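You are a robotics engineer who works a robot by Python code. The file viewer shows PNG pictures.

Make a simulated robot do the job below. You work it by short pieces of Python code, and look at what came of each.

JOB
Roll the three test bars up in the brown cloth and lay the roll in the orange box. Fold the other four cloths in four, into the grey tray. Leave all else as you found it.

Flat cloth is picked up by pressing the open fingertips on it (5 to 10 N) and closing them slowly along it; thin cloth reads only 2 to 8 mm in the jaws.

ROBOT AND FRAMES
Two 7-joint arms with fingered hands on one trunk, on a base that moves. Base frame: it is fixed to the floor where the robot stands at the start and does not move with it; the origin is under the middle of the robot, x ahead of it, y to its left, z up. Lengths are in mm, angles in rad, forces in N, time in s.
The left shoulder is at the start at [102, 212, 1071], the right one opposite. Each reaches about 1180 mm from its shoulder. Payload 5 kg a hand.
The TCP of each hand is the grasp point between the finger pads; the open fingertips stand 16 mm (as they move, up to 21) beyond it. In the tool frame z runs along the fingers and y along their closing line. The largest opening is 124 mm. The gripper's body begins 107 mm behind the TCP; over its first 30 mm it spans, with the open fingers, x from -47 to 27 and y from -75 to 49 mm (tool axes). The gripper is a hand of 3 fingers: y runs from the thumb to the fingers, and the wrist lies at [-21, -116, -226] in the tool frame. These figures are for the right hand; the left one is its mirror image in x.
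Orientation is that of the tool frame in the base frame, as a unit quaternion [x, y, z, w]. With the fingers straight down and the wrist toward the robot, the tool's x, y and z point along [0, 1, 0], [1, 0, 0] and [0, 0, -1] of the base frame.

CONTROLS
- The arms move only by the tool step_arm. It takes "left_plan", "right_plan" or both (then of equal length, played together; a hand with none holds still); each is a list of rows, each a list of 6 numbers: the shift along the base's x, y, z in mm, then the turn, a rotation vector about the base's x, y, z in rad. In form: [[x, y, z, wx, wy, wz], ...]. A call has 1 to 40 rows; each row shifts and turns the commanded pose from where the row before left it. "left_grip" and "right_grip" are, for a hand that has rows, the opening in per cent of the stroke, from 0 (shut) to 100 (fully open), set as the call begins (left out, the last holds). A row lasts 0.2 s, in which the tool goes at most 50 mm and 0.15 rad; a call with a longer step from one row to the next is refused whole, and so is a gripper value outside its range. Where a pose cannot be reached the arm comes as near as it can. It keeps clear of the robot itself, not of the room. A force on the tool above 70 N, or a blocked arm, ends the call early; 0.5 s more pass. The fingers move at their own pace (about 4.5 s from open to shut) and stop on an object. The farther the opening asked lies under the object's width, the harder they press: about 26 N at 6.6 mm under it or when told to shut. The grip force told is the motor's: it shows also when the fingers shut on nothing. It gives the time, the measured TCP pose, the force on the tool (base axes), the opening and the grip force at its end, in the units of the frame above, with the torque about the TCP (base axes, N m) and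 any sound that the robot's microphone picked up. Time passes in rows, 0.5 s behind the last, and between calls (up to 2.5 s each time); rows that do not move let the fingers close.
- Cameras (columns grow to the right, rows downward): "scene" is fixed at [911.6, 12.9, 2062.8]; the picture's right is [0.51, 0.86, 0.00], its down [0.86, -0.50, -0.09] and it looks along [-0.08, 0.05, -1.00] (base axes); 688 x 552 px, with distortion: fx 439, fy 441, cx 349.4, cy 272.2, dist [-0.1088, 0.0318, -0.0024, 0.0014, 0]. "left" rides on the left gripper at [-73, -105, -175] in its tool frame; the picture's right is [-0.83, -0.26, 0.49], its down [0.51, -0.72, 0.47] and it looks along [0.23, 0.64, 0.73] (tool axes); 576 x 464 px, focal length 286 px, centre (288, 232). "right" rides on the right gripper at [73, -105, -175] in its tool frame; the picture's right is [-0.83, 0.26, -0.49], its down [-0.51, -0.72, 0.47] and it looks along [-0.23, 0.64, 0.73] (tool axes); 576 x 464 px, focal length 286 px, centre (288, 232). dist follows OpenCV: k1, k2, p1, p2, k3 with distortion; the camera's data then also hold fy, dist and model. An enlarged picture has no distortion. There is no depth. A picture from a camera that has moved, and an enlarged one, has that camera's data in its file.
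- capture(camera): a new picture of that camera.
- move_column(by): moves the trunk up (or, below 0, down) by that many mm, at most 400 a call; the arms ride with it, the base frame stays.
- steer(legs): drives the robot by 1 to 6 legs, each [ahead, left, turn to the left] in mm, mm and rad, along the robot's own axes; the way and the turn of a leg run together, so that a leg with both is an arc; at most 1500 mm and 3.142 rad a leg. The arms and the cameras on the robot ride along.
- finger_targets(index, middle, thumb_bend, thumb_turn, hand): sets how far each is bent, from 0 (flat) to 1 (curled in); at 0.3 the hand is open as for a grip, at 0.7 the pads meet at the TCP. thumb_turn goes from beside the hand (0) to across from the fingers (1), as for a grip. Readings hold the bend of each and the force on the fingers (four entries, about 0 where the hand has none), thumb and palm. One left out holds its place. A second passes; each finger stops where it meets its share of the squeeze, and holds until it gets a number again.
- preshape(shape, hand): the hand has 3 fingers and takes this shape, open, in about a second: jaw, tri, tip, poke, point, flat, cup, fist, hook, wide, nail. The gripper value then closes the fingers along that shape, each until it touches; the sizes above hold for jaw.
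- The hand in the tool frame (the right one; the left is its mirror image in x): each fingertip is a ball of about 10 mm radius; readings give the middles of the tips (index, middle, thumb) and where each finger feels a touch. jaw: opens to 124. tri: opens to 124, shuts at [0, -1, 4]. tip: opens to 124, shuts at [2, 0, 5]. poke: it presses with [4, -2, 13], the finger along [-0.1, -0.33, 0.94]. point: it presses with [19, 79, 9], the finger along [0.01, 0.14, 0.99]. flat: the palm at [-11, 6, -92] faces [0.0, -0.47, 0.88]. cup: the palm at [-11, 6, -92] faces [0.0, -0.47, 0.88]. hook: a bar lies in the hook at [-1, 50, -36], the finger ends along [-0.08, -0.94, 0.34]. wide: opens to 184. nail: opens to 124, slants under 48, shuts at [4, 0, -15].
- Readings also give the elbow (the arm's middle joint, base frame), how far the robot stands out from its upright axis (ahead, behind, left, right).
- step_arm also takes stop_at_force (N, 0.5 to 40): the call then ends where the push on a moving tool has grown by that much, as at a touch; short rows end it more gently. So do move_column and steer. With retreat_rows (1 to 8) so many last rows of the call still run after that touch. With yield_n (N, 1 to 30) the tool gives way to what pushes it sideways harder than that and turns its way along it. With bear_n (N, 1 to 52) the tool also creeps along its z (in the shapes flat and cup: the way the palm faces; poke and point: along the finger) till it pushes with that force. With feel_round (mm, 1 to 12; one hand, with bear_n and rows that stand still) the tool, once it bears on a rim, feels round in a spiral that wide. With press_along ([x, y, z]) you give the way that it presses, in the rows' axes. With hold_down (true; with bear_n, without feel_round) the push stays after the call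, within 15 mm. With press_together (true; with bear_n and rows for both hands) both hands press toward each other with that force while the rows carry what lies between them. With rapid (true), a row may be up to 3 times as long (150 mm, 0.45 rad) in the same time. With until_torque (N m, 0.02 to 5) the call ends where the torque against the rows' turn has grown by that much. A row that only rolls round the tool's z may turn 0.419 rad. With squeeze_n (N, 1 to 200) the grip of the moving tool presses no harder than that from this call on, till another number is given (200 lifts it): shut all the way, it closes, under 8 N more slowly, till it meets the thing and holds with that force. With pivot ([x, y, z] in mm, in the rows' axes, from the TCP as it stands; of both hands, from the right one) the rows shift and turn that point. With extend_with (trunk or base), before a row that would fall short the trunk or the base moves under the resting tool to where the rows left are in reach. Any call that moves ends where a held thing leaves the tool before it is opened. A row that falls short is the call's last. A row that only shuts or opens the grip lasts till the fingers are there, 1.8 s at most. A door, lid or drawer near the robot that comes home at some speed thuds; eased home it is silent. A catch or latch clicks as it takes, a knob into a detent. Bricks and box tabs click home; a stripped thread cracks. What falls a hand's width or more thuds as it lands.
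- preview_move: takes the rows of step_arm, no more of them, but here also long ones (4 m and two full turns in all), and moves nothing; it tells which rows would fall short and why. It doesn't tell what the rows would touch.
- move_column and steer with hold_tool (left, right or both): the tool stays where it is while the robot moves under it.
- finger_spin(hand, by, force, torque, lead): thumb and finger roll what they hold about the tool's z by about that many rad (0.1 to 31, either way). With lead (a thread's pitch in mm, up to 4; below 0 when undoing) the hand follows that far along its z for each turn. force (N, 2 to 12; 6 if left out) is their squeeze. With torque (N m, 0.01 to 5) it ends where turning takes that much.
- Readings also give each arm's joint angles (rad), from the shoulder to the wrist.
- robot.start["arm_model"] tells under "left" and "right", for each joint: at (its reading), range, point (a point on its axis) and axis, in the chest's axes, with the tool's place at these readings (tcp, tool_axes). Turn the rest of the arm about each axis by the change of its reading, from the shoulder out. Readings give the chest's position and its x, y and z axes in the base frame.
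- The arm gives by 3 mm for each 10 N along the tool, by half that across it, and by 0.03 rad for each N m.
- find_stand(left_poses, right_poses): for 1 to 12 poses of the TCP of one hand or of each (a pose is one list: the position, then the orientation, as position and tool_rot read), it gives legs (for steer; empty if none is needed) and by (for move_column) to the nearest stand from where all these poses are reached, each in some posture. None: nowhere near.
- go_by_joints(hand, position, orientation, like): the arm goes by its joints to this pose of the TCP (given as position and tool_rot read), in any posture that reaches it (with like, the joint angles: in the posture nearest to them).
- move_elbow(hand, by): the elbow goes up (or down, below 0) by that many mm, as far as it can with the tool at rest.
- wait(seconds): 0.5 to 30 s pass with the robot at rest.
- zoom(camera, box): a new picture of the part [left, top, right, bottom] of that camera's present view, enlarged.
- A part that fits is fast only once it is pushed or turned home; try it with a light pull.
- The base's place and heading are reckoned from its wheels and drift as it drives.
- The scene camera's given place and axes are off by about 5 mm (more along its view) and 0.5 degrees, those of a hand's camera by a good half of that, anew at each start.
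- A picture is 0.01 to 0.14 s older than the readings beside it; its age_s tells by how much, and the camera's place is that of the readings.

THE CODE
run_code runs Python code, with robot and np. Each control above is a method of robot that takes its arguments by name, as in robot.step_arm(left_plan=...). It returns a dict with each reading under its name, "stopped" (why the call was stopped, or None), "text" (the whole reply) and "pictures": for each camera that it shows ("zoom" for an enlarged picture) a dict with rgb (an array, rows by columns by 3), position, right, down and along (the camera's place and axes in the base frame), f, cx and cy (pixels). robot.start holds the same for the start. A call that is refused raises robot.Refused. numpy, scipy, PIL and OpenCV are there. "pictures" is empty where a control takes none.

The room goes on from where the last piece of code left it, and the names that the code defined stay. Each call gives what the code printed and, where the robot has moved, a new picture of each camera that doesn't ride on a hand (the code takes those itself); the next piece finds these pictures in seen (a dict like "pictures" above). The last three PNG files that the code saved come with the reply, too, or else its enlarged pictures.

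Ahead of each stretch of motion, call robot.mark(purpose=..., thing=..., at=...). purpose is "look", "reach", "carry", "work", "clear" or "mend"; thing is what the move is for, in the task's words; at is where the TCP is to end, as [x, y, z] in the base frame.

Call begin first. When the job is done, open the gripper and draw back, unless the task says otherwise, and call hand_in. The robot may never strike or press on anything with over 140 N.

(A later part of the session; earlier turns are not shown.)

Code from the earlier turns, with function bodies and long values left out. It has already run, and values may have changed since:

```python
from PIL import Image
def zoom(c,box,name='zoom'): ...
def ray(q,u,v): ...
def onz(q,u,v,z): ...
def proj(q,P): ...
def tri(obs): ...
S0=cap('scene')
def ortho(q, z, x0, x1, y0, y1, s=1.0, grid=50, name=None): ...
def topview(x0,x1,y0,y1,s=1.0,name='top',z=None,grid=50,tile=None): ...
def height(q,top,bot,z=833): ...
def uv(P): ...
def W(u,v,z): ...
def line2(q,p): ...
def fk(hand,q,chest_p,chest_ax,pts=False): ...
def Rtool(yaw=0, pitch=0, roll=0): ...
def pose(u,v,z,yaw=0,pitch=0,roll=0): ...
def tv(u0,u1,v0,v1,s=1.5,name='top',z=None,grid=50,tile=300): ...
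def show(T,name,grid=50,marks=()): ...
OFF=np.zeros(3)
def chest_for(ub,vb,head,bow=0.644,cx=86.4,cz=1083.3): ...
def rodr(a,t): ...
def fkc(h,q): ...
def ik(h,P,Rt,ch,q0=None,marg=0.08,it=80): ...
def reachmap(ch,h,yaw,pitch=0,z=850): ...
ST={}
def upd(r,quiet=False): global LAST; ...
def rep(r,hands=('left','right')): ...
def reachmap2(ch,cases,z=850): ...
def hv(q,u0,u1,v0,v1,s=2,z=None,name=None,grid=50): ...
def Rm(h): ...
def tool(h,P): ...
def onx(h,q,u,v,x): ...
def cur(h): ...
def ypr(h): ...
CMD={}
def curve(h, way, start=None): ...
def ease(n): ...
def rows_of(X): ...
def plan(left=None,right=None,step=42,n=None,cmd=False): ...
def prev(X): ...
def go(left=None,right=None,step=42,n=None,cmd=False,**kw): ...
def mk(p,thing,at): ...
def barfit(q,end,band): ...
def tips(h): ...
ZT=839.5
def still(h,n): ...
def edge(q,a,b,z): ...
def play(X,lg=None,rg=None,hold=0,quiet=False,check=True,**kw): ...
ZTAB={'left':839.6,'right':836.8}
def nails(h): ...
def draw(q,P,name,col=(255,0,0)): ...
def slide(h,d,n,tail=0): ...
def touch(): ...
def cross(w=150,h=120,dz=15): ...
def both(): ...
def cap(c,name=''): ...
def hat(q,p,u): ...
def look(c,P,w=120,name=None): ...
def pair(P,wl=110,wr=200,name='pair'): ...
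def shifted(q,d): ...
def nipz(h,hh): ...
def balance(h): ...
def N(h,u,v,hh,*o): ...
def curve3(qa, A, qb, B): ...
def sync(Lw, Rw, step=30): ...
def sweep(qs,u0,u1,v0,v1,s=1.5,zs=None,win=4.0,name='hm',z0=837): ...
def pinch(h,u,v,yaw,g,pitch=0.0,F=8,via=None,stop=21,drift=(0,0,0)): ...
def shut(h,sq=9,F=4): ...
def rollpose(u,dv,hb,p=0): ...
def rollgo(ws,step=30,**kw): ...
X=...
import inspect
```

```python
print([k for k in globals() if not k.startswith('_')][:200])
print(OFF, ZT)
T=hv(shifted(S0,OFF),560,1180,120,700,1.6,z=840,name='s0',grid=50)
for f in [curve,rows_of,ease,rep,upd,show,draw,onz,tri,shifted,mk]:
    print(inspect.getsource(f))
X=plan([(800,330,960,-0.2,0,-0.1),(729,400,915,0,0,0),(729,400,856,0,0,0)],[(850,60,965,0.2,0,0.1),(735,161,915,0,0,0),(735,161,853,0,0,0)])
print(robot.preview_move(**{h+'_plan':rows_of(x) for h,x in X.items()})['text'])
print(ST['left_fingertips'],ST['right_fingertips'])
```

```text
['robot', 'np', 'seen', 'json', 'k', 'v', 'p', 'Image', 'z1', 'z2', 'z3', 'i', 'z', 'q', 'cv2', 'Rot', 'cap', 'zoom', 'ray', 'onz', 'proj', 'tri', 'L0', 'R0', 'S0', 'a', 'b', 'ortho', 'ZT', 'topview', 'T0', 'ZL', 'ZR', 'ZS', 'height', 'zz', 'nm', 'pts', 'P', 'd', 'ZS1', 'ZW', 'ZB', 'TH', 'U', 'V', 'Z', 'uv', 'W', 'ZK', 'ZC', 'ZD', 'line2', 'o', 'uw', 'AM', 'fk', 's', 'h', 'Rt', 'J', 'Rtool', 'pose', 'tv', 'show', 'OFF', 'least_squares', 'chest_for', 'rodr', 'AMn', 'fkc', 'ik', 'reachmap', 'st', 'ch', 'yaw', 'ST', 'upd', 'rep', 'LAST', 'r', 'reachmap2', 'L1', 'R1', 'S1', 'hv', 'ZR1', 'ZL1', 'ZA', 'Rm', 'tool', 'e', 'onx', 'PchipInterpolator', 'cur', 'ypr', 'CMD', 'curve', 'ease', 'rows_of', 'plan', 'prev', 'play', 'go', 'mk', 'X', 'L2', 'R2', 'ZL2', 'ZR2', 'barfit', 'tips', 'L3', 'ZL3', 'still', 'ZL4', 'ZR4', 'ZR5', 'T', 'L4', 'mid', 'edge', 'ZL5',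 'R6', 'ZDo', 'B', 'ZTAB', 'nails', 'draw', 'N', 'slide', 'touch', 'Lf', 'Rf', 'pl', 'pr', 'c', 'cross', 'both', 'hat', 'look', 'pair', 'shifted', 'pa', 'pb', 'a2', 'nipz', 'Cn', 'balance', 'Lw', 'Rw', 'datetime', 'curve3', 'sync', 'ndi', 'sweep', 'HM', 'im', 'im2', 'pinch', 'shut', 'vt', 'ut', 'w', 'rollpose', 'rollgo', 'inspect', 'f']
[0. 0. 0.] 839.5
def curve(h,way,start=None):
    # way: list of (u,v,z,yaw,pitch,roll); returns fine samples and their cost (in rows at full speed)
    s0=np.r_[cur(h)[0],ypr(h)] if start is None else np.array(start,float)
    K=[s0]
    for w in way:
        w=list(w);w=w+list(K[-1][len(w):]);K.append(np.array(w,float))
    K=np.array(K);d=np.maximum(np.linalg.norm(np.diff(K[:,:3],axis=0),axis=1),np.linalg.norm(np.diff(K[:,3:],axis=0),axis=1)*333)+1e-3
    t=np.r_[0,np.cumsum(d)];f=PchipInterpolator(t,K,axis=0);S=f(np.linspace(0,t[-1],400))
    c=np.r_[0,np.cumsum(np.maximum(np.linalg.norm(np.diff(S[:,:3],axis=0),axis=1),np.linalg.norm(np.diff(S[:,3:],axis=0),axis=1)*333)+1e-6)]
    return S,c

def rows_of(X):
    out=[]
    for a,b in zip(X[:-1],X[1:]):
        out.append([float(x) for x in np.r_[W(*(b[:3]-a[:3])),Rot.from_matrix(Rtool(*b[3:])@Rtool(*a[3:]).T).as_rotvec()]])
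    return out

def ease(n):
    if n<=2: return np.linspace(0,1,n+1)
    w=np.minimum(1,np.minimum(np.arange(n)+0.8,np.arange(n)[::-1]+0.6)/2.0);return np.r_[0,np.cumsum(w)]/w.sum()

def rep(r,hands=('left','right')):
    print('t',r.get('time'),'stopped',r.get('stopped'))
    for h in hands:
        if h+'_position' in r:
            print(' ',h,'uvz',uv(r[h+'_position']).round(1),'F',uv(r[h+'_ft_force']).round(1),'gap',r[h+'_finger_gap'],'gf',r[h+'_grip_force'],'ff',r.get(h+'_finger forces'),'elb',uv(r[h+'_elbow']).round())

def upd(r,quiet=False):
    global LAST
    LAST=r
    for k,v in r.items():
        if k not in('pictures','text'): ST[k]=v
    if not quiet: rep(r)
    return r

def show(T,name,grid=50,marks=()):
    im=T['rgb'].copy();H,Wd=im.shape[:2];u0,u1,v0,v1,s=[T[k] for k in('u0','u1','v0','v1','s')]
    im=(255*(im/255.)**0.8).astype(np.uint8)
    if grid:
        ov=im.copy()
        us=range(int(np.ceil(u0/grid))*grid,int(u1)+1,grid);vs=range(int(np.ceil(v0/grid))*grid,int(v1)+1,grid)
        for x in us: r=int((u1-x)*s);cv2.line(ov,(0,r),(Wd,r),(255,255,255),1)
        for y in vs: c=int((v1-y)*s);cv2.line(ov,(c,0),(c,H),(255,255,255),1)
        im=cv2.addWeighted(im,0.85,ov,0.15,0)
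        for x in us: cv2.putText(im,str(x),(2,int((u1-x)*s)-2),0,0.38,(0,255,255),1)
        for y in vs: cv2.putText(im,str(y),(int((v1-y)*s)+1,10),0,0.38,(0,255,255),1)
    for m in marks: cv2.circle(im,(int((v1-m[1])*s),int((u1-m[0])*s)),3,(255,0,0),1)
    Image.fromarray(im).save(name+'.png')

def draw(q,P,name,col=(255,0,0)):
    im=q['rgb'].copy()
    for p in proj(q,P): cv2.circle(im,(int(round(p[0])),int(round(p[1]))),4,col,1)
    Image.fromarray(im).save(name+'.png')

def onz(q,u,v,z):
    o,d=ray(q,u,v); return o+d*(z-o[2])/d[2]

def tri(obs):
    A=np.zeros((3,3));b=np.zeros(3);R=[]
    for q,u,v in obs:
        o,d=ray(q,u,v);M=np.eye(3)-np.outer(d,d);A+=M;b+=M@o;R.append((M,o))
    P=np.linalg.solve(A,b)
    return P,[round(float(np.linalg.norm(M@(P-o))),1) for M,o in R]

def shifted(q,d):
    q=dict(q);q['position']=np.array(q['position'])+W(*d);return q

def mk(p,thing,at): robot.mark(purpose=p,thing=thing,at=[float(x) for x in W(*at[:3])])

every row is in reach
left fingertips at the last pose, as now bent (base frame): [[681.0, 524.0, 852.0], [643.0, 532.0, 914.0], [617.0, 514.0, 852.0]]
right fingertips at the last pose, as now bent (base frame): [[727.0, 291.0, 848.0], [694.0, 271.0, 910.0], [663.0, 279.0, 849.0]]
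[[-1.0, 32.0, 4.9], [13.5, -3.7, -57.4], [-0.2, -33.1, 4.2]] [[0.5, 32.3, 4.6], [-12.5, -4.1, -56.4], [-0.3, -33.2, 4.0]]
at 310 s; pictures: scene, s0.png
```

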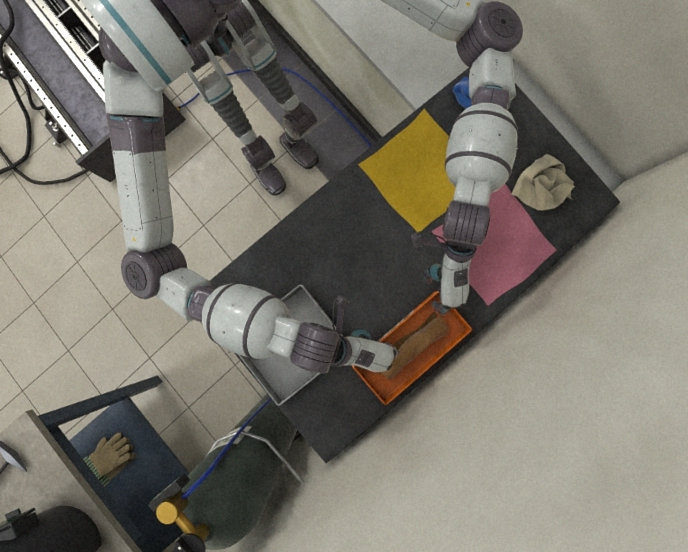

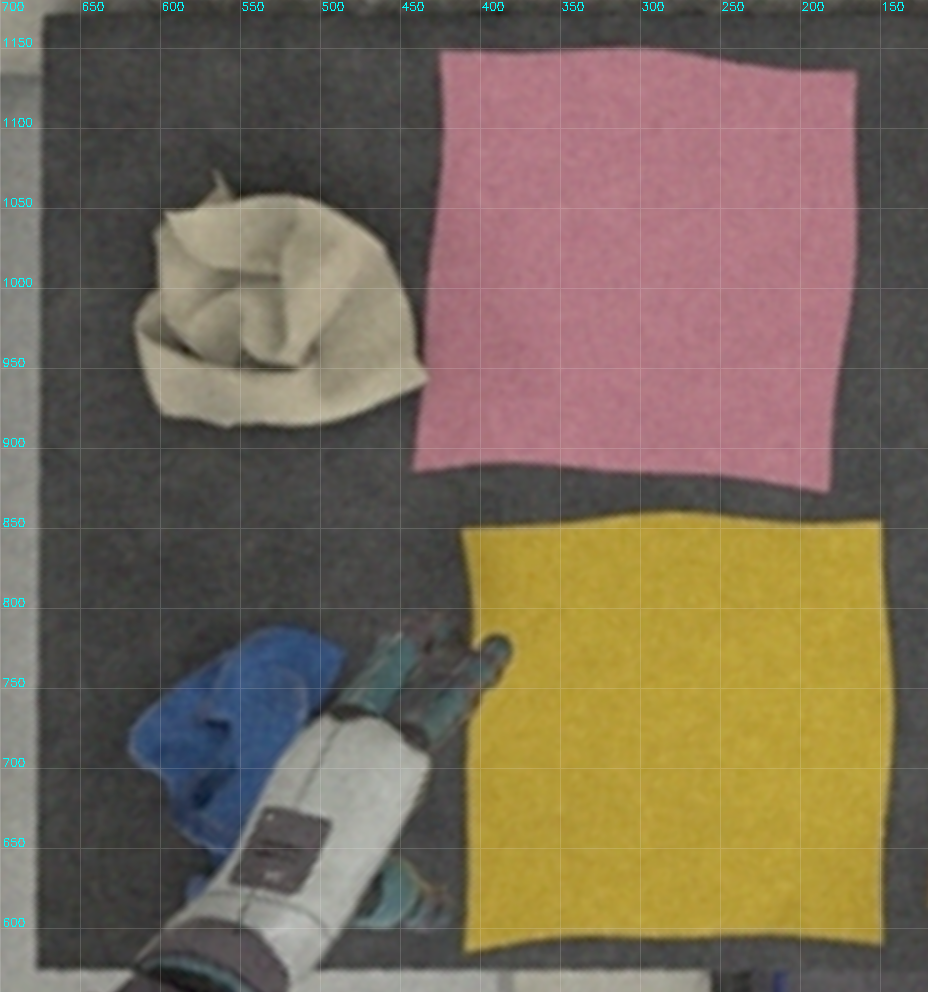

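```python
mk('reach','yellow cloth',(729,398,856))
r=go([(800,330,960,-0.2,0,-0.1),(729,398,905,0,0,0)],[(850,60,965,0.2,0,0.1),(735,160,902,0,0,0)],lg=51,rg=51,step=45)
Lf,Rf=both()
A=hv(Lf,560,900,120,450,1.8,z=ZTAB['left']+1,name='hl',grid=25);B=hv(Rf,560,900,120,450,1.8,z=ZTAB['right']+1,name='hr',grid=25)
Image.fromarray(np.hstack([np.array(Image.open('hl.png')),np.array(Image.open('hr.png'))])).save('hlr.png')
import os
for f in('hl.png','hr.png'): os.remove(f)
print(uv(nails('left')[0]),uv(nails('left')[2]),uv(nails('right')[0]),uv(nails('right')[2]))
```

```text
t 312.6 stopped None
  left uvz [728.9 397.9 905.3] F [-0.2 -0.2 -0.5] gap 49.4 gf 0.1 ff [0.0, 0.0, 0.0, 0.1, 0.0, 0.0] elb [ 332.  754. 1207.]
  right uvz [734.5 159.8 901.8] F [ 0.1 -0.6 -0.6] gap 48.9 gf 0.1 ff [0.0, 0.0, 0.1, 0.1, 0.0, 0.0] elb [ 558. -265.  954.]
[765.162 398.388 888.746] [687.862 397.937 888.147] [771.148 159.493 885.057] [692.755 160.381 885.963]
at 313 s; pictures: scene, both.png, hlr.png
```

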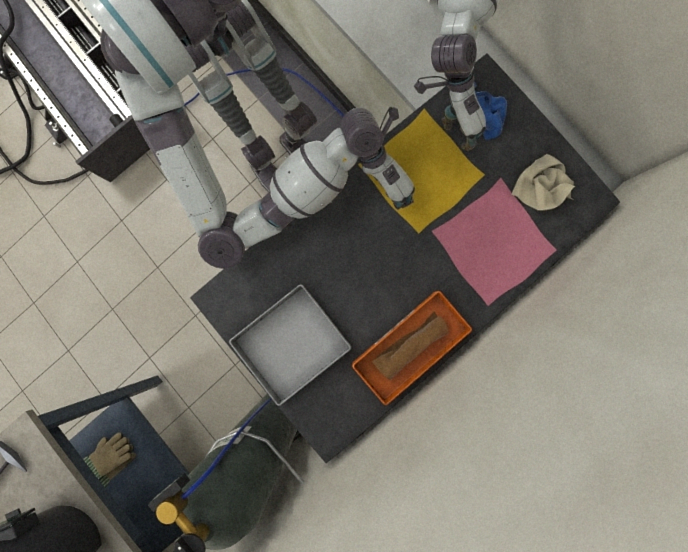

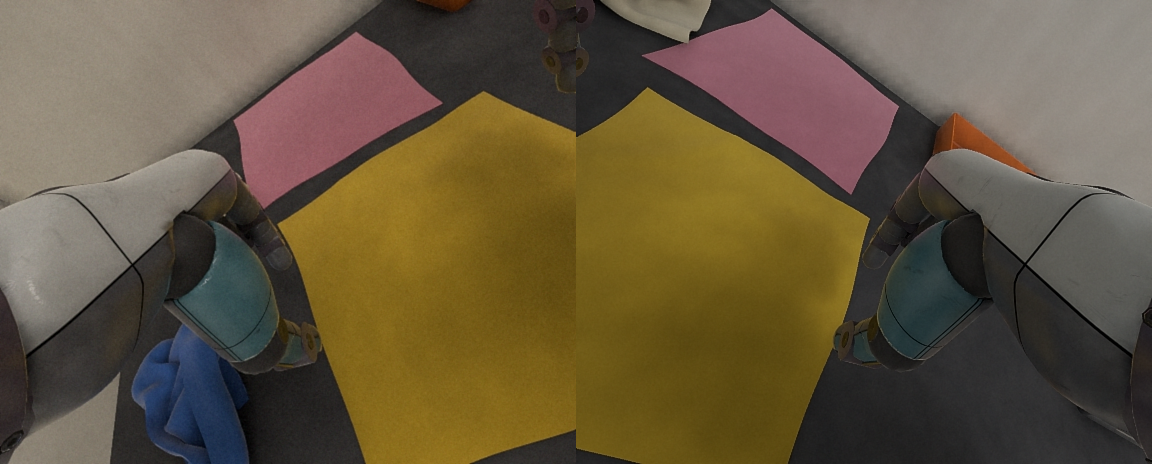

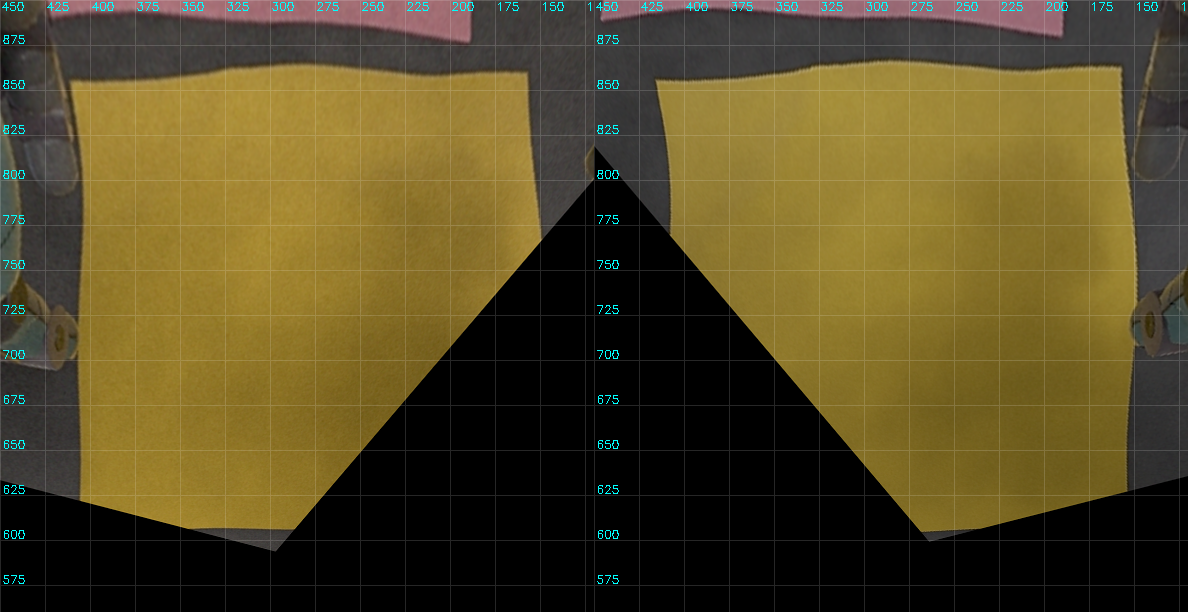

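```python
r=upd(robot.move_elbow(hand='right',by=150))
zl=ZTAB['left']+16;zr=ZTAB['right']+16
go([(728.5,396,zl+20,0,0,0),(728.5,396,zl,0,0,0)],[(734,160,zr+20,0,0,0),(734,160,zr,0,0,0)],step=24)
play({h:still(h,2) for h in('left','right')},bear_n=8)
play({h:still(h,8) for h in('left','right')},bear_n=8,squeeze_n=7,lg=21,rg=21)
Lf,Rf=both()
```

```text
t 314.2 stopped None
  left uvz [729.3 398.  905.8] F [-0.1 -0.2 -0.3] gap 49.4 gf 0.0 ff [0.0, 0.0, 0.0, 0.0, 0.0, 0.1] elb [ 333.  754. 1206.]
  right uvz [734.6 159.5 901.6] F [ 0.1 -0.8 -0.4] gap 48.9 gf 0.0 ff [0.0, 0.0, 0.0, 0.0, 0.1, 0.0] elb [ 633. -304. 1094.]
t 315.5 stopped None
  left uvz [728.  395.9 855.4] F [-0.2 -0.3  0.2] gap 49.4 gf 0.1 ff [0.0, 0.0, 0.1, 0.0, 0.1, 0.0] elb [ 340.  750. 1189.]
  right uvz [734.5 160.2 854.5] F [ 0.9 -0.6  3.1] gap 49.1 gf 0.1 ff [0.0, 0.1, 0.0, 0.0, 0.0, 0.1] elb [ 624. -304. 1074.]
t 316.3 stopped None
  left uvz [728.1 395.6 854.9] F [-0.2  0.8 11. ] gap 51.3 gf 0.0 ff [0.1, 0.0, 0.0, 0.1, 0.0, 0.1] elb [ 341.  750. 1188.]
  right uvz [734.4 160.3 854.3] F [ 1.6 -0.6  6.8] gap 50.5 gf 0.1 ff [0.0, 0.0, 0.0, 0.0, 0.1, 0.0] elb [ 624. -304. 1073.]
t 319.0 stopped None
  left uvz [728.2 395.  854.2] F [-0.3 -0.7 10.4] gap 17.0 gf 1.0 ff [0.0, 0.0, 0.0, 0.1, 0.1, 0.0] elb [ 340.  749. 1187.]
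  right uvz [733.6 160.5 853.3] F [-0.7  0.3  8.9] gap 17.0 gf 0.7 ff [0.0, 0.1, 0.1, 0.0, 0.2, 0.0] elb [ 623. -304. 1072.]
at 319 s; pictures: scene, both.png
```

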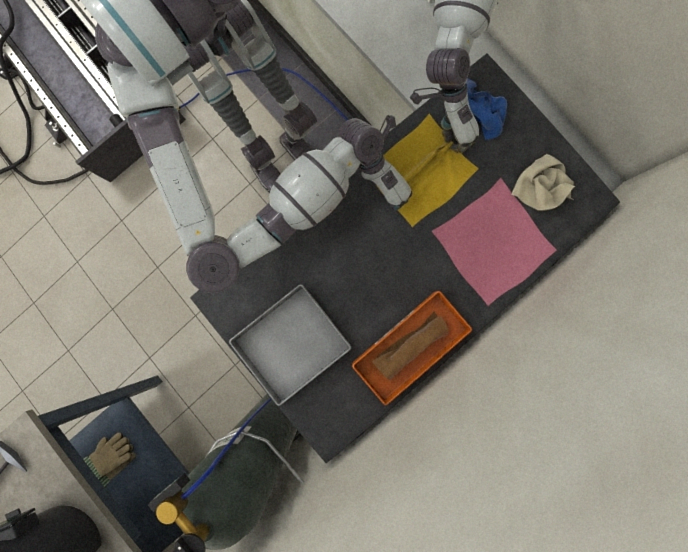

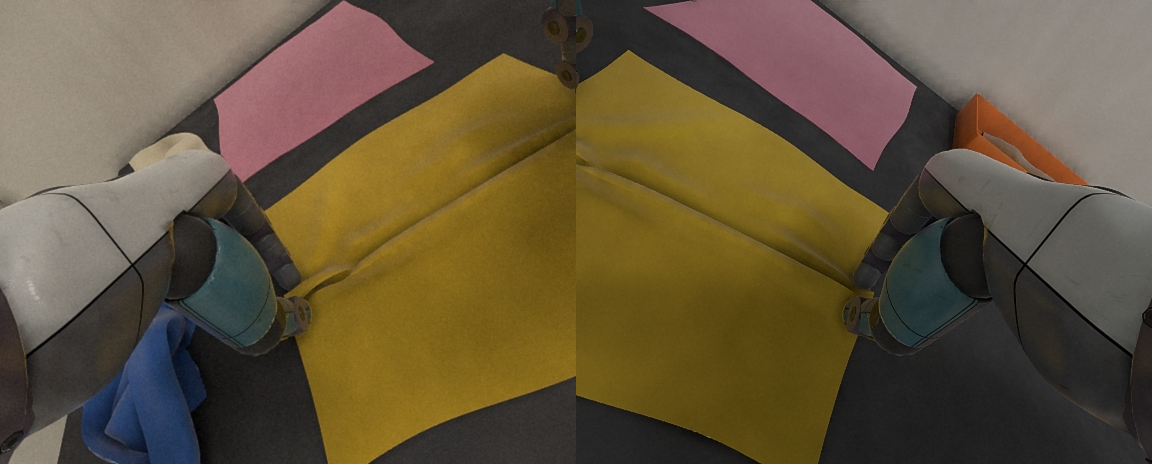

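```python
def tipz(w=130,name='tz'):
    a=look('left',np.array(ST['left_position']),w);b=look('right',np.array(ST['right_position']),w)
    Image.fromarray(np.hstack([a['rgb'],b['rgb']])).save(name+'.png');return a,b
tipz(name='tz0')
play({h:still(h,6) for h in('left','right')},bear_n=4,squeeze_n=9,lg=0,rg=0)
touch()
tipz(name='tz1')
tv(560,900,100,460,2,'top',z=840,grid=25)
```

```text
t 320.7 stopped None
  left uvz [728.  395.6 853.8] F [-0.1 -0.5  2.4] gap 8.6 gf 9.0 ff [0.2, 0.0, 0.1, 0.0, 0.0, 0.0] elb [ 340.  749. 1187.]
  right uvz [733.6 160.  852.2] F [ 0.4 -0.9  5.1] gap 14.9 gf 9.2 ff [0.1, 0.0, 0.1, 0.0, 0.3, 0.0] elb [ 623. -304. 1071.]
   left touch None tips [[-3.9, 9.2, 4.0], [12.2, -3.0, -70.7], [-0.9, -9.9, 2.3]]
   right touch [None, None, [5.1, -14.5, 15.1]] tips [[3.9, 8.8, 3.6], [-12.8, -3.1, -71.0], [1.1, -12.4, 2.0]]
at 321 s; pictures: scene, tz0.png, tz1.png, top.png
```

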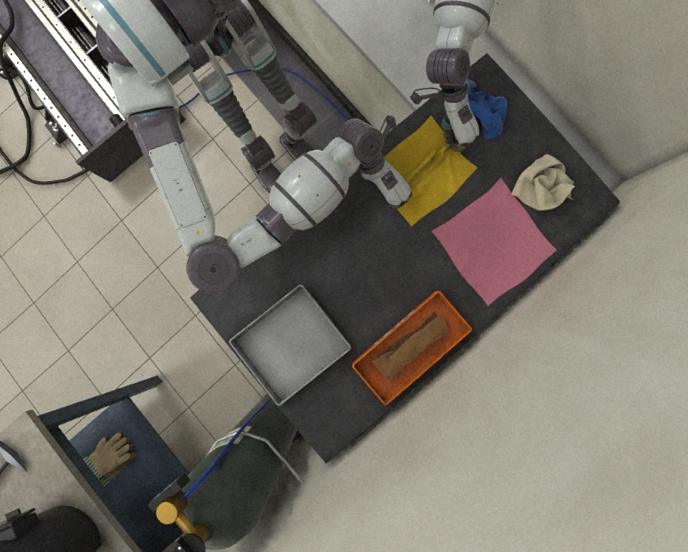

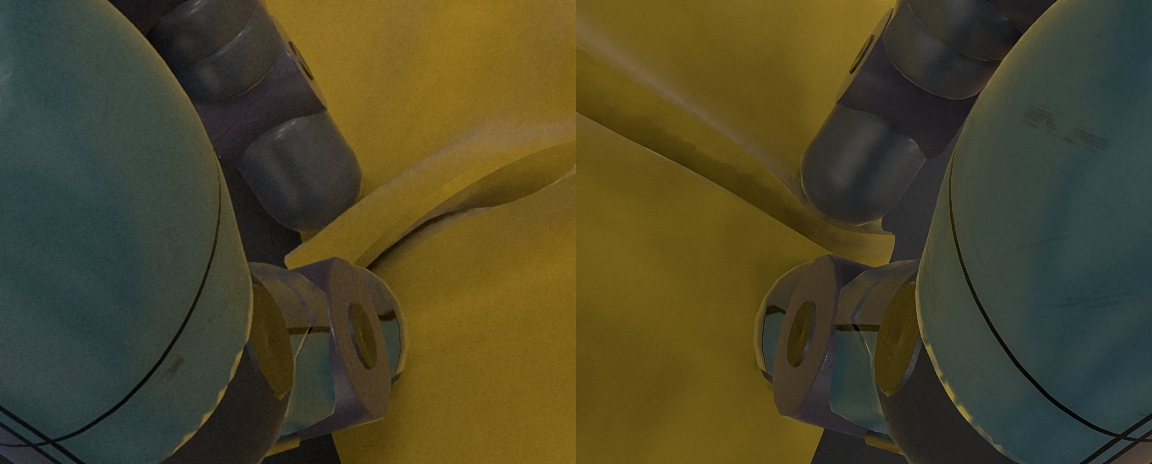

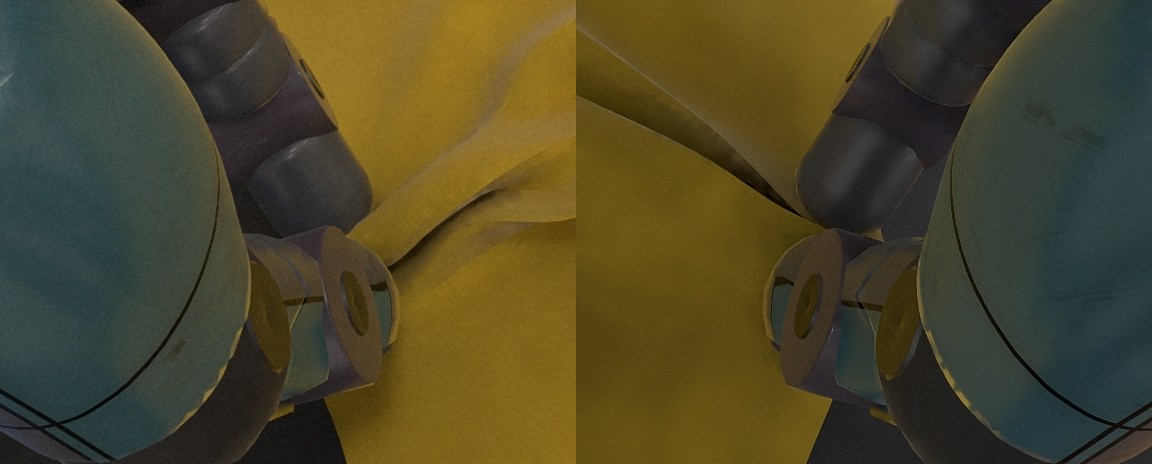

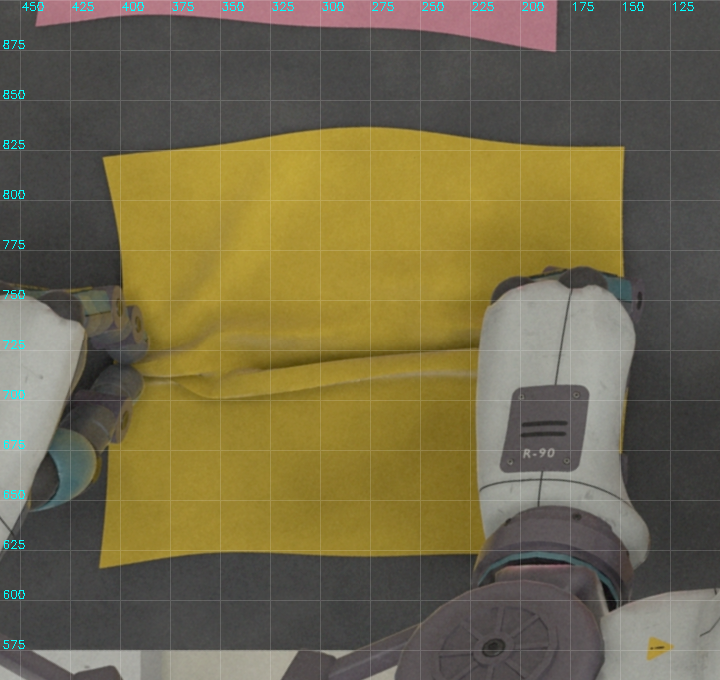

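```python
def two(way,dv,du=0,ypr_l=(0,0,0),ypr_r=(0,0,0)):
    # way: (u,v,height of TCP over table[,pitch]); hands dv apart
    L=[(w[0]+du/2,w[1]+dv/2,ZTAB['left']+w[2],ypr_l[0],w[3] if len(w)>3 else 0,ypr_l[2]) for w in way]
    R=[(w[0]-du/2,w[1]-dv/2,ZTAB['right']+w[2],ypr_r[0],w[3] if len(w)>3 else 0,ypr_r[2]) for w in way]
    return L,R
mk('work','fold the yellow cloth in half',(900,118,990))
L,R=two([(731,278,60),(745,250,150),(840,60,160),(900,0,150)],234,-3)
play(sync(L,R,step=36))
both()
```

```text
t 324.0 stopped None
  left uvz [898.8 117.5 988. ] F [ 0.   0.1 -0.4] gap 8.6 gf 9.0 ff [0.0, 0.0, 0.0, 0.0, 0.0, 0.0] elb [ 612.  543. 1153.]
  right uvz [ 902.3 -116.4  985.7] F [ 0.2 -0.5 -0.2] gap 13.2 gf 9.0 ff [0.0, 0.0, 0.0, 0.1, 0.0, 0.1] elb [ 524. -492. 1177.]
at 324 s; pictures: scene, both.png
```

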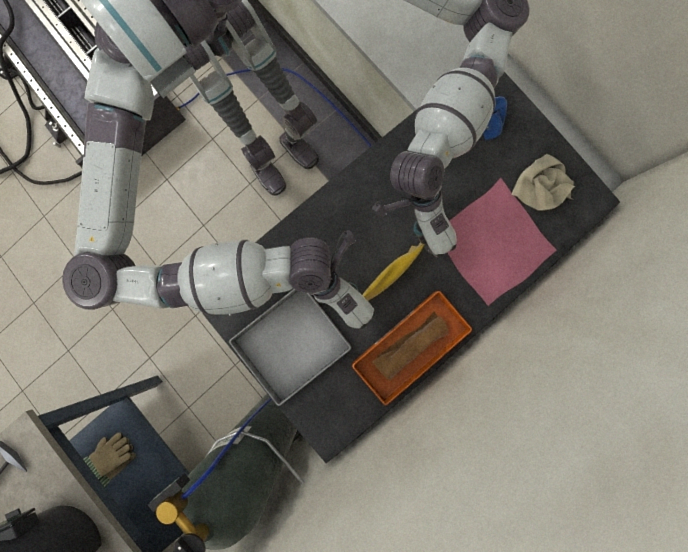

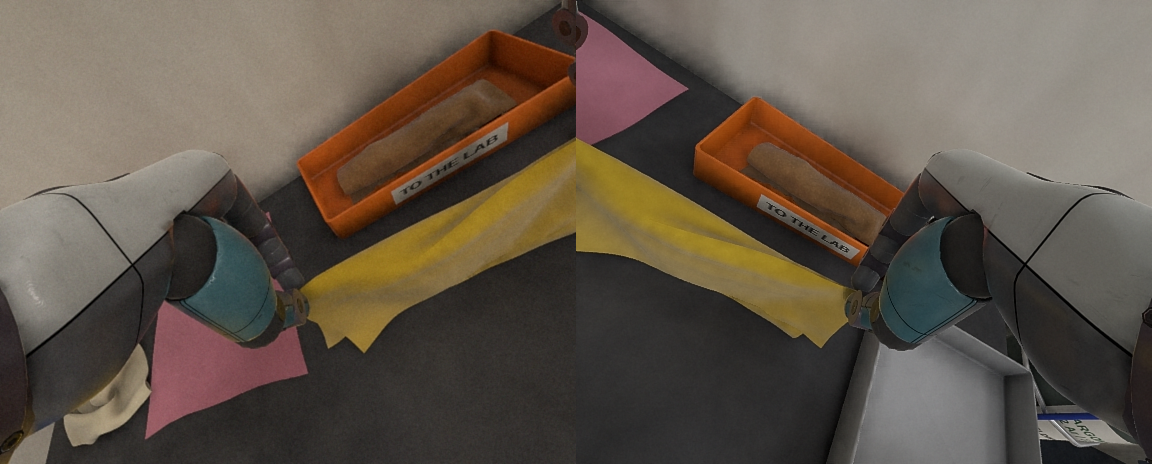

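```python
mk('work','fold the yellow cloth in half',(755,118,862))
L,R=two([(878,0,122,0.05),(835,0,88,0.15),(792,0,52,0.28),(755,0,26,0.35)],234,-3)
play(sync(L,R,step=22))
both();tv(660,1000,-180,180,2,'top',z=842,grid=25)
```

```text
t 327.4 stopped None
  left uvz [754.  116.9 865.3] F [-0.1 -0.3 -0.6] gap 8.6 gf 9.2 ff [0.0, 0.0, 0.0, 0.1, 0.0, 0.0] elb [ 540.  580. 1055.]
  right uvz [ 756.4 -117.   862. ] F [ 0.3 -0.6 -0.3] gap 13.0 gf 8.9 ff [0.0, 0.0, 0.0, 0.0, 0.0, 0.0] elb [ 409. -545. 1111.]
at 329 s; pictures: scene, both.png, top.png
```

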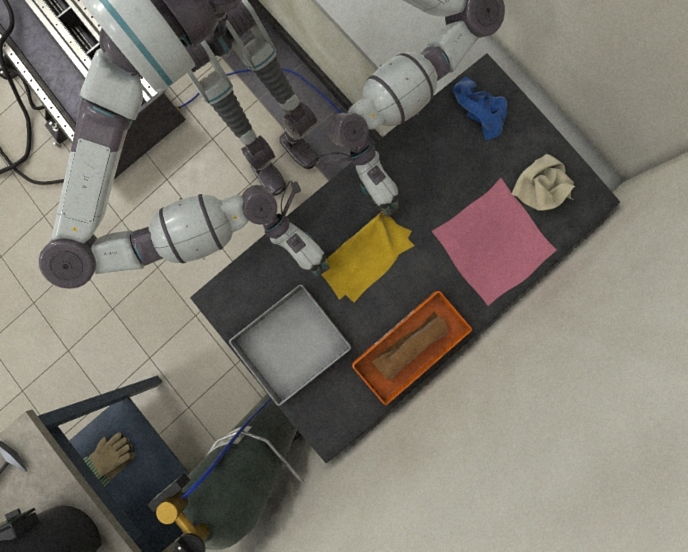

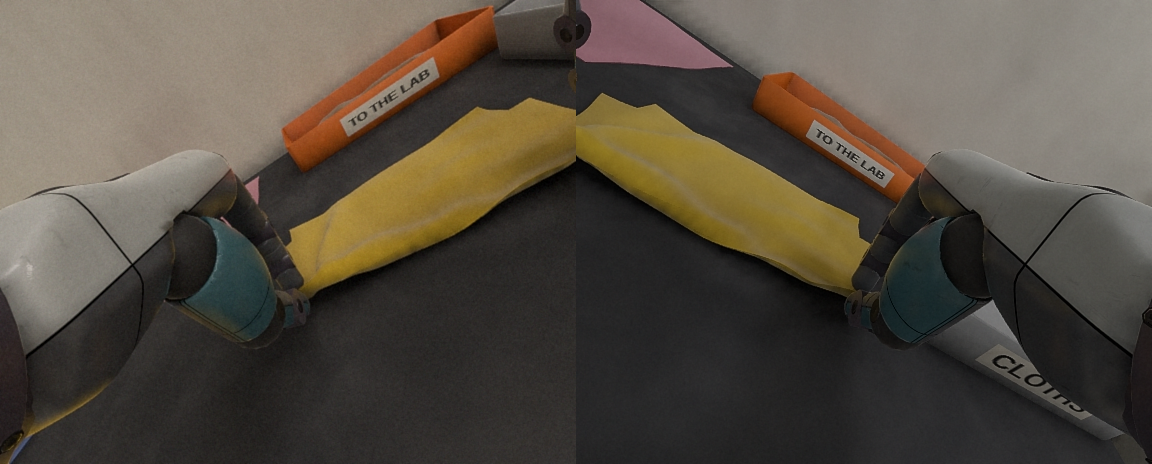

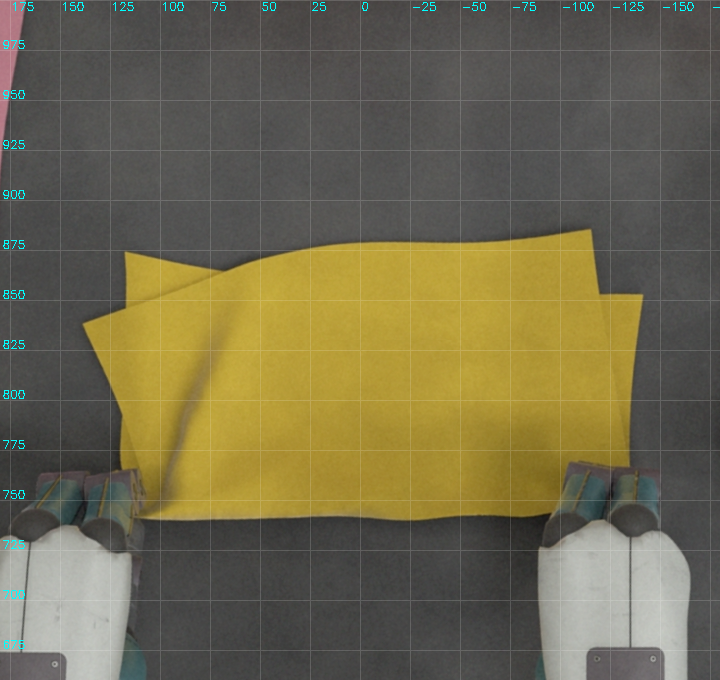

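```python
mk('clear','yellow cloth',(730,135,925))
play({'left':slide('left',[-10,3,0],4,1),'right':slide('right',[-10,-3,0],4,1)},lg=34,rg=34)
L,R=two([(735,0,45,0.33),(735,0,90,0.25)],270,-3)
play(sync(L,R,step=30),lg=46,rg=46)
both();tv(660,1000,-180,180,2,'top',z=842,grid=25)
```

```text
t 330.5 stopped None
  left uvz [743.3 119.6 865.5] F [ 0.2 -0.4 -0.4] gap 35.4 gf 0.0 ff [0.0, 0.1, 0.0, 0.0, 0.3, 0.0] elb [ 536.  583. 1053.]
  right uvz [ 746.4 -119.9  863.2] F [ 0.6 -0.9  3.2] gap 35.4 gf 0.1 ff [0.0, 0.1, 0.0, 0.1, 3.6, 0.0] elb [ 402. -549. 1113.]
t 331.8 stopped None
  left uvz [732.9 135.2 929.2] F [-0.1 -0.5 -0.9] gap 46.2 gf 0.1 ff [0.0, 0.1, 0.0, 0.0, 0.1, 0.0] elb [ 545.  598. 1093.]
  right uvz [ 736.1 -135.8  925.8] F [ 0.5 -0.8 -0.2] gap 46.4 gf 0.0 ff [0.0, 0.0, 0.0, 0.0, 0.1, 0.0] elb [ 397. -563. 1154.]
at 332 s; pictures: scene, both.png, top.png
```

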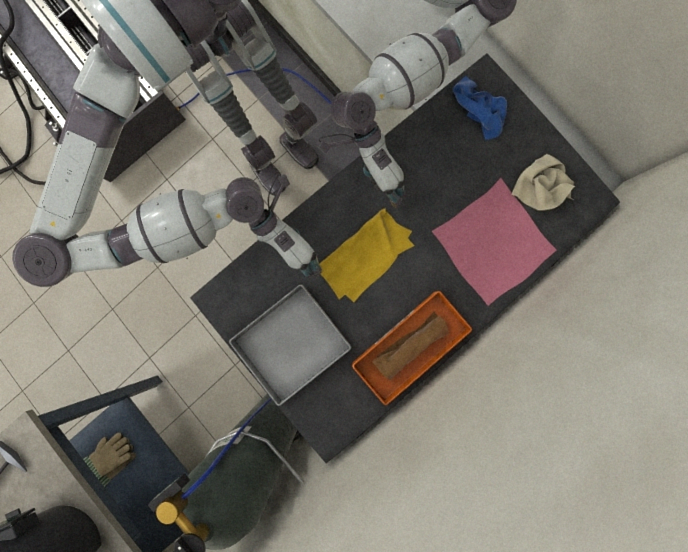

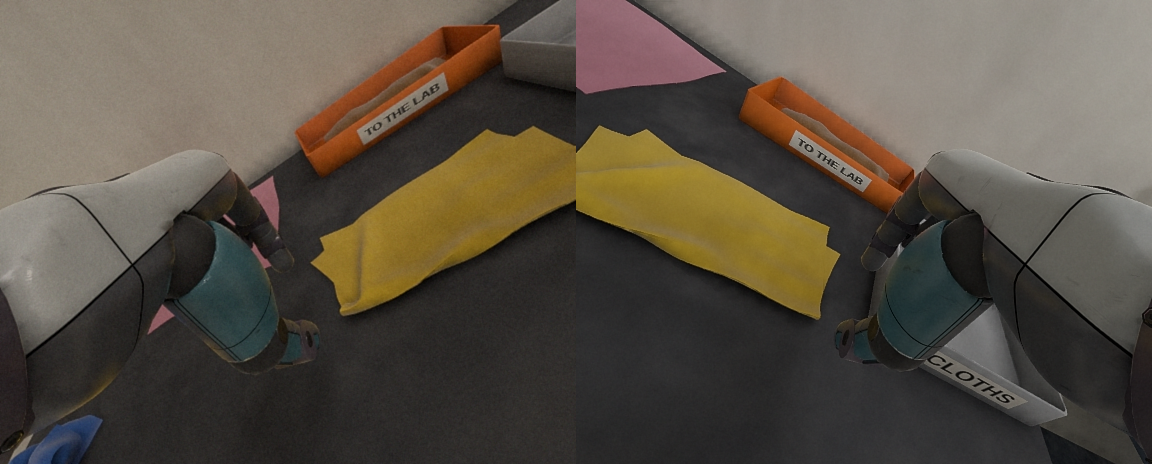

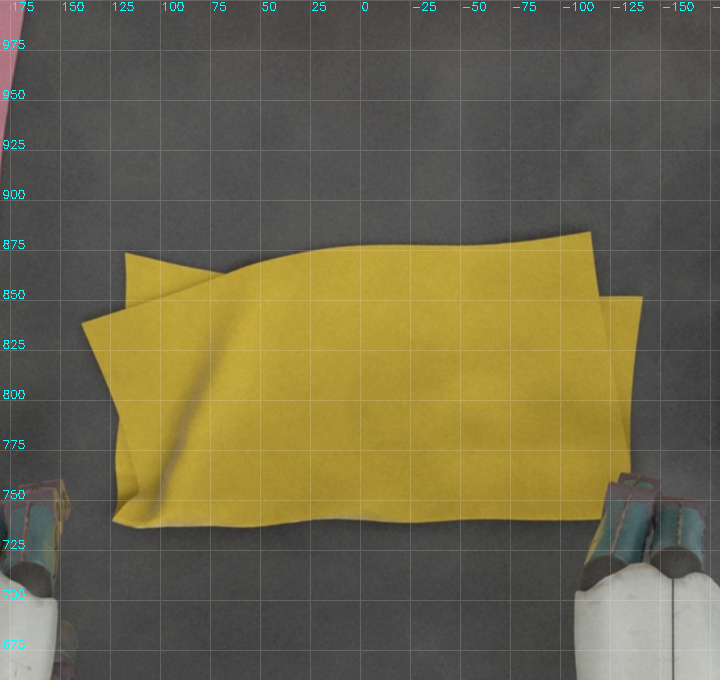

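```python
mk('mend','square up the yellow cloth',(860,85,858))
zl=ZTAB['left']+18;zr=ZTAB['right']+18
go([(826,104,zl+35,0,0.05,0),(834,101,zl+2,0,0,0)],[(790,-98,zr+35,0,0.05,0),(794,-93,zr+2,0,0,0)],step=26,lg=14,rg=14)
play({h:still(h,2) for h in('left','right')},bear_n=2.5)
play({'left':slide('left',[26,-16,0],6),'right':slide('right',[-25,-1,0],6)},bear_n=2.5)
both();tv(660,1000,-180,180,2,'top',z=842,grid=25)
```

```text
t 334.0 stopped None
  left uvz [834.9 100.9 859.4] F [-0.2 -0.3 -0.5] gap 13.5 gf 0.1 ff [0.0, 0.0, 0.1, 0.0, 0.0, 0.1] elb [ 583.  546. 1081.]
  right uvz [794.  -92.8 857.4] F [ 0.3 -0.2 -0.1] gap 12.7 gf 0.0 ff [0.0, 0.1, 0.0, 0.0, 0.1, 0.0] elb [ 479. -508. 1120.]
t 334.8 stopped None
  left uvz [835.1 101.1 857.3] F [ 0.  -0.5  0.2] gap 13.5 gf 0.2 ff [0.0, 0.0, 0.0, 0.0, 0.0, 0.0] elb [ 582.  545. 1080.]
  right uvz [794.1 -92.7 855. ] F [ 0.3 -0.5  0.3] gap 12.7 gf 0.1 ff [0.2, 0.1, 0.0, 0.1, 0.0, 0.0] elb [ 478. -508. 1119.]
t 336.5 stopped None
  left uvz [859.8  84.1 856.7] F [-0.5 -0.3  1.3] gap 15.1 gf 0.1 ff [0.0, 0.0, 0.0, 0.0, 0.0, 0.0] elb [ 594.  524. 1078.]
  right uvz [768.9 -93.6 853.3] F [ 0.7 -0.8  1.6] gap 12.4 gf 5.2 ff [0.0, 0.0, 0.0, 0.0, 0.1, 0.0] elb [ 467. -515. 1117.]
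at 337 s; pictures: scene, both.png, top.png
```

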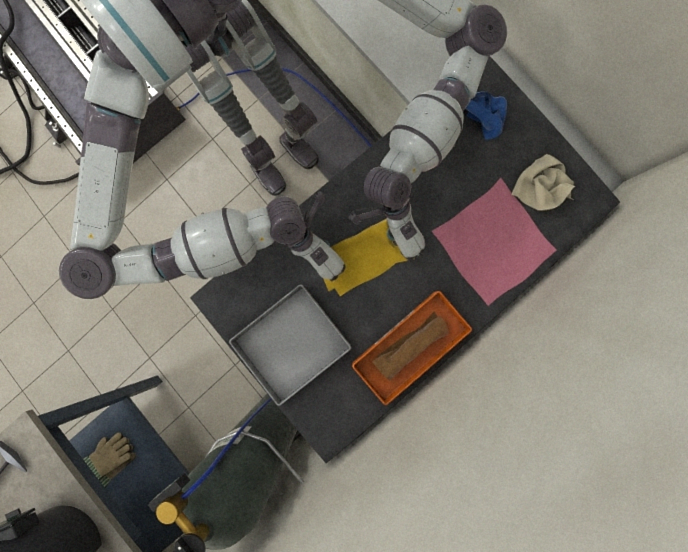

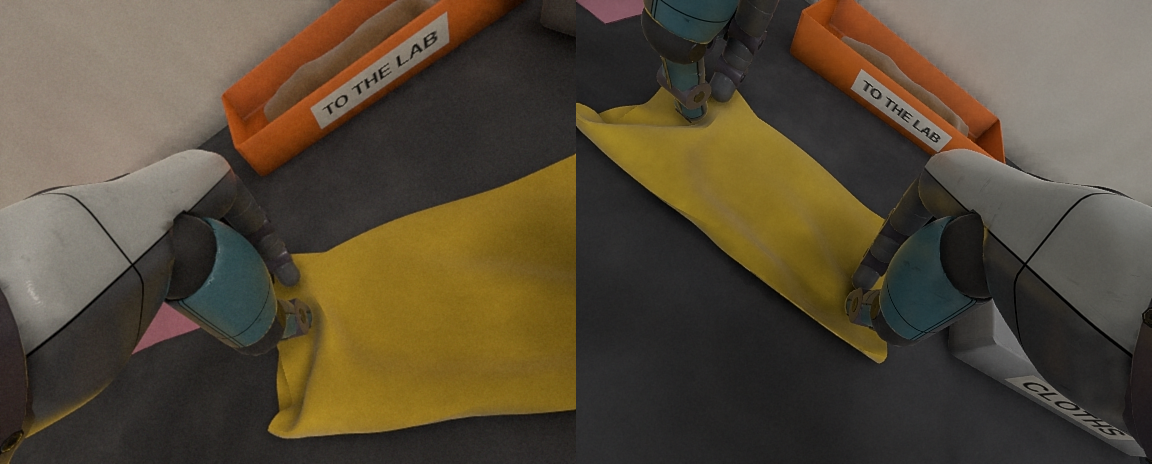

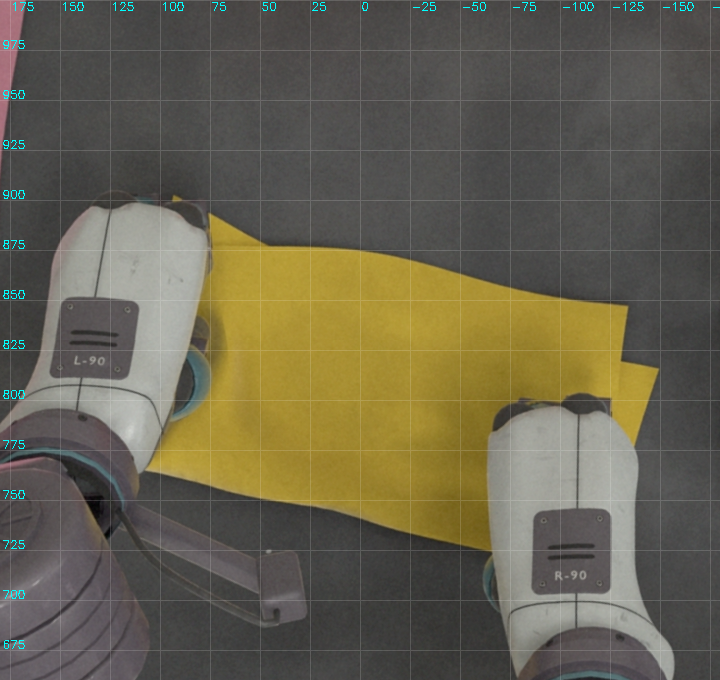

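```python
mk('mend','square up the yellow cloth',(872,135,890))
go([(862,88,872,0,0,0),(868,150,895,-0.15,0,0)],[(769,-94,870,0,0,0),(775,-110,915,0.5,0,0)],step=30,lg=30,rg=46)
Lf,Rf=both();tv(660,1000,-180,180,2,'top',z=842,grid=25)
A=hv(Lf,700,950,-50,200,2.6,z=ZTAB['left']+3,name='hl',grid=25)
```

```text
t 339.3 stopped None
  left uvz [868.6 150.6 894.5] F [ 0.2 -0.3 -0.3] gap 32.1 gf 0.0 ff [0.0, 0.0, 0.0, 0.0, 0.0, 0.1] elb [ 565.  586. 1113.]
  right uvz [ 775.2 -109.9  914. ] F [ 0.2 -1.  -0.3] gap 42.9 gf 0.0 ff [0.0, 0.0, 0.1, 0.0, 0.1, 0.0] elb [ 437. -549. 1174.]
at 339 s; pictures: scene, both.png, top.png, hl.png
```

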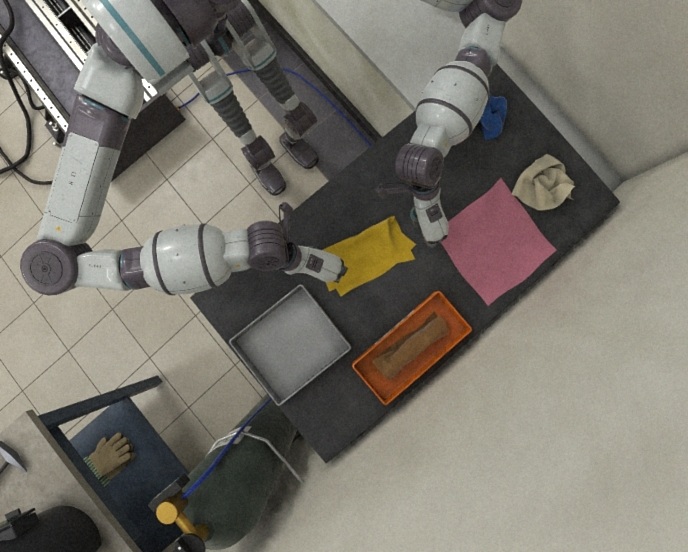

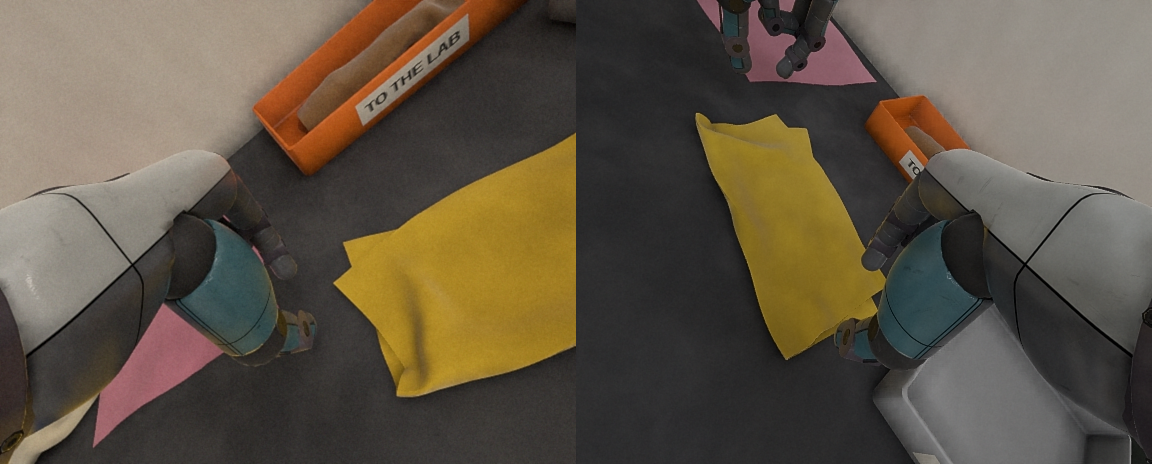

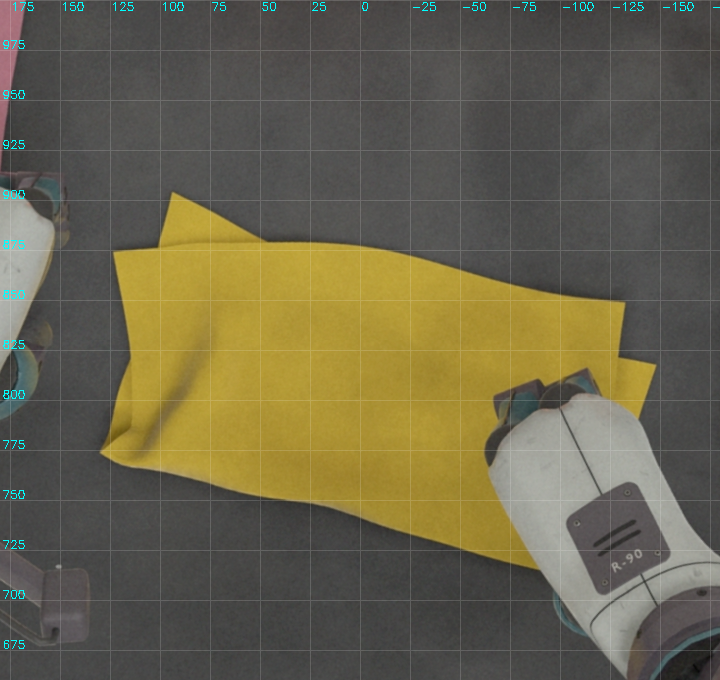

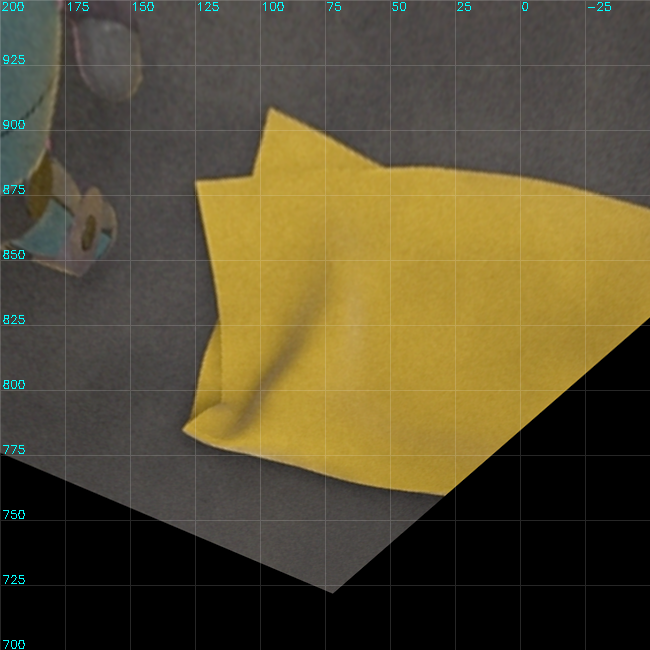

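```python
def tcp_for(h,k,u,v,z,yaw,pitch,roll=0):
    # TCP that puts nail k (0 index, 2 thumb), as now bent, at (u,v,z)
    t=np.array(ST[h+'_fingertips'])[k]+np.array([[0,1.5,11.5],[0,0,0],[0,-5,13]])[k]+np.array([-3 if h=='left' else 3,0,0])
    d=uv(Rtool(yaw,pitch,roll)@t)
    return (u-d[0],v-d[1],z-d[2],yaw,pitch,roll)
p=tcp_for('left',2,873,119,ZTAB['left']+7,-0.15,0.25);print(p)
mk('mend','square up the yellow cloth',p)
go([(p[0]-4,p[1]+4,p[2]+12,*p[3:]),p],step=24)
a,b=pair(W(873,119,842),150,110)
P=[W(873,119,ZTAB['left']+1),W(880,125,ZTAB['left']+1)];draw(a,P+[nails('left')[2]],'d')
```

```text
(np.float64(898.6836686747275), np.float64(117.34327730819011), np.float64(869.4546370202911), -0.15, 0.25, 0)
t 341.1 stopped None
  left uvz [898.2 117.3 869.2] F [ 0.1 -0.5 -0.4] gap 32.1 gf 0.1 ff [0.0, 0.0, 0.1, 0.1, 0.0, 0.1] elb [ 562.  569. 1077.]
at 341 s; pictures: scene, pair.png, d.png
```

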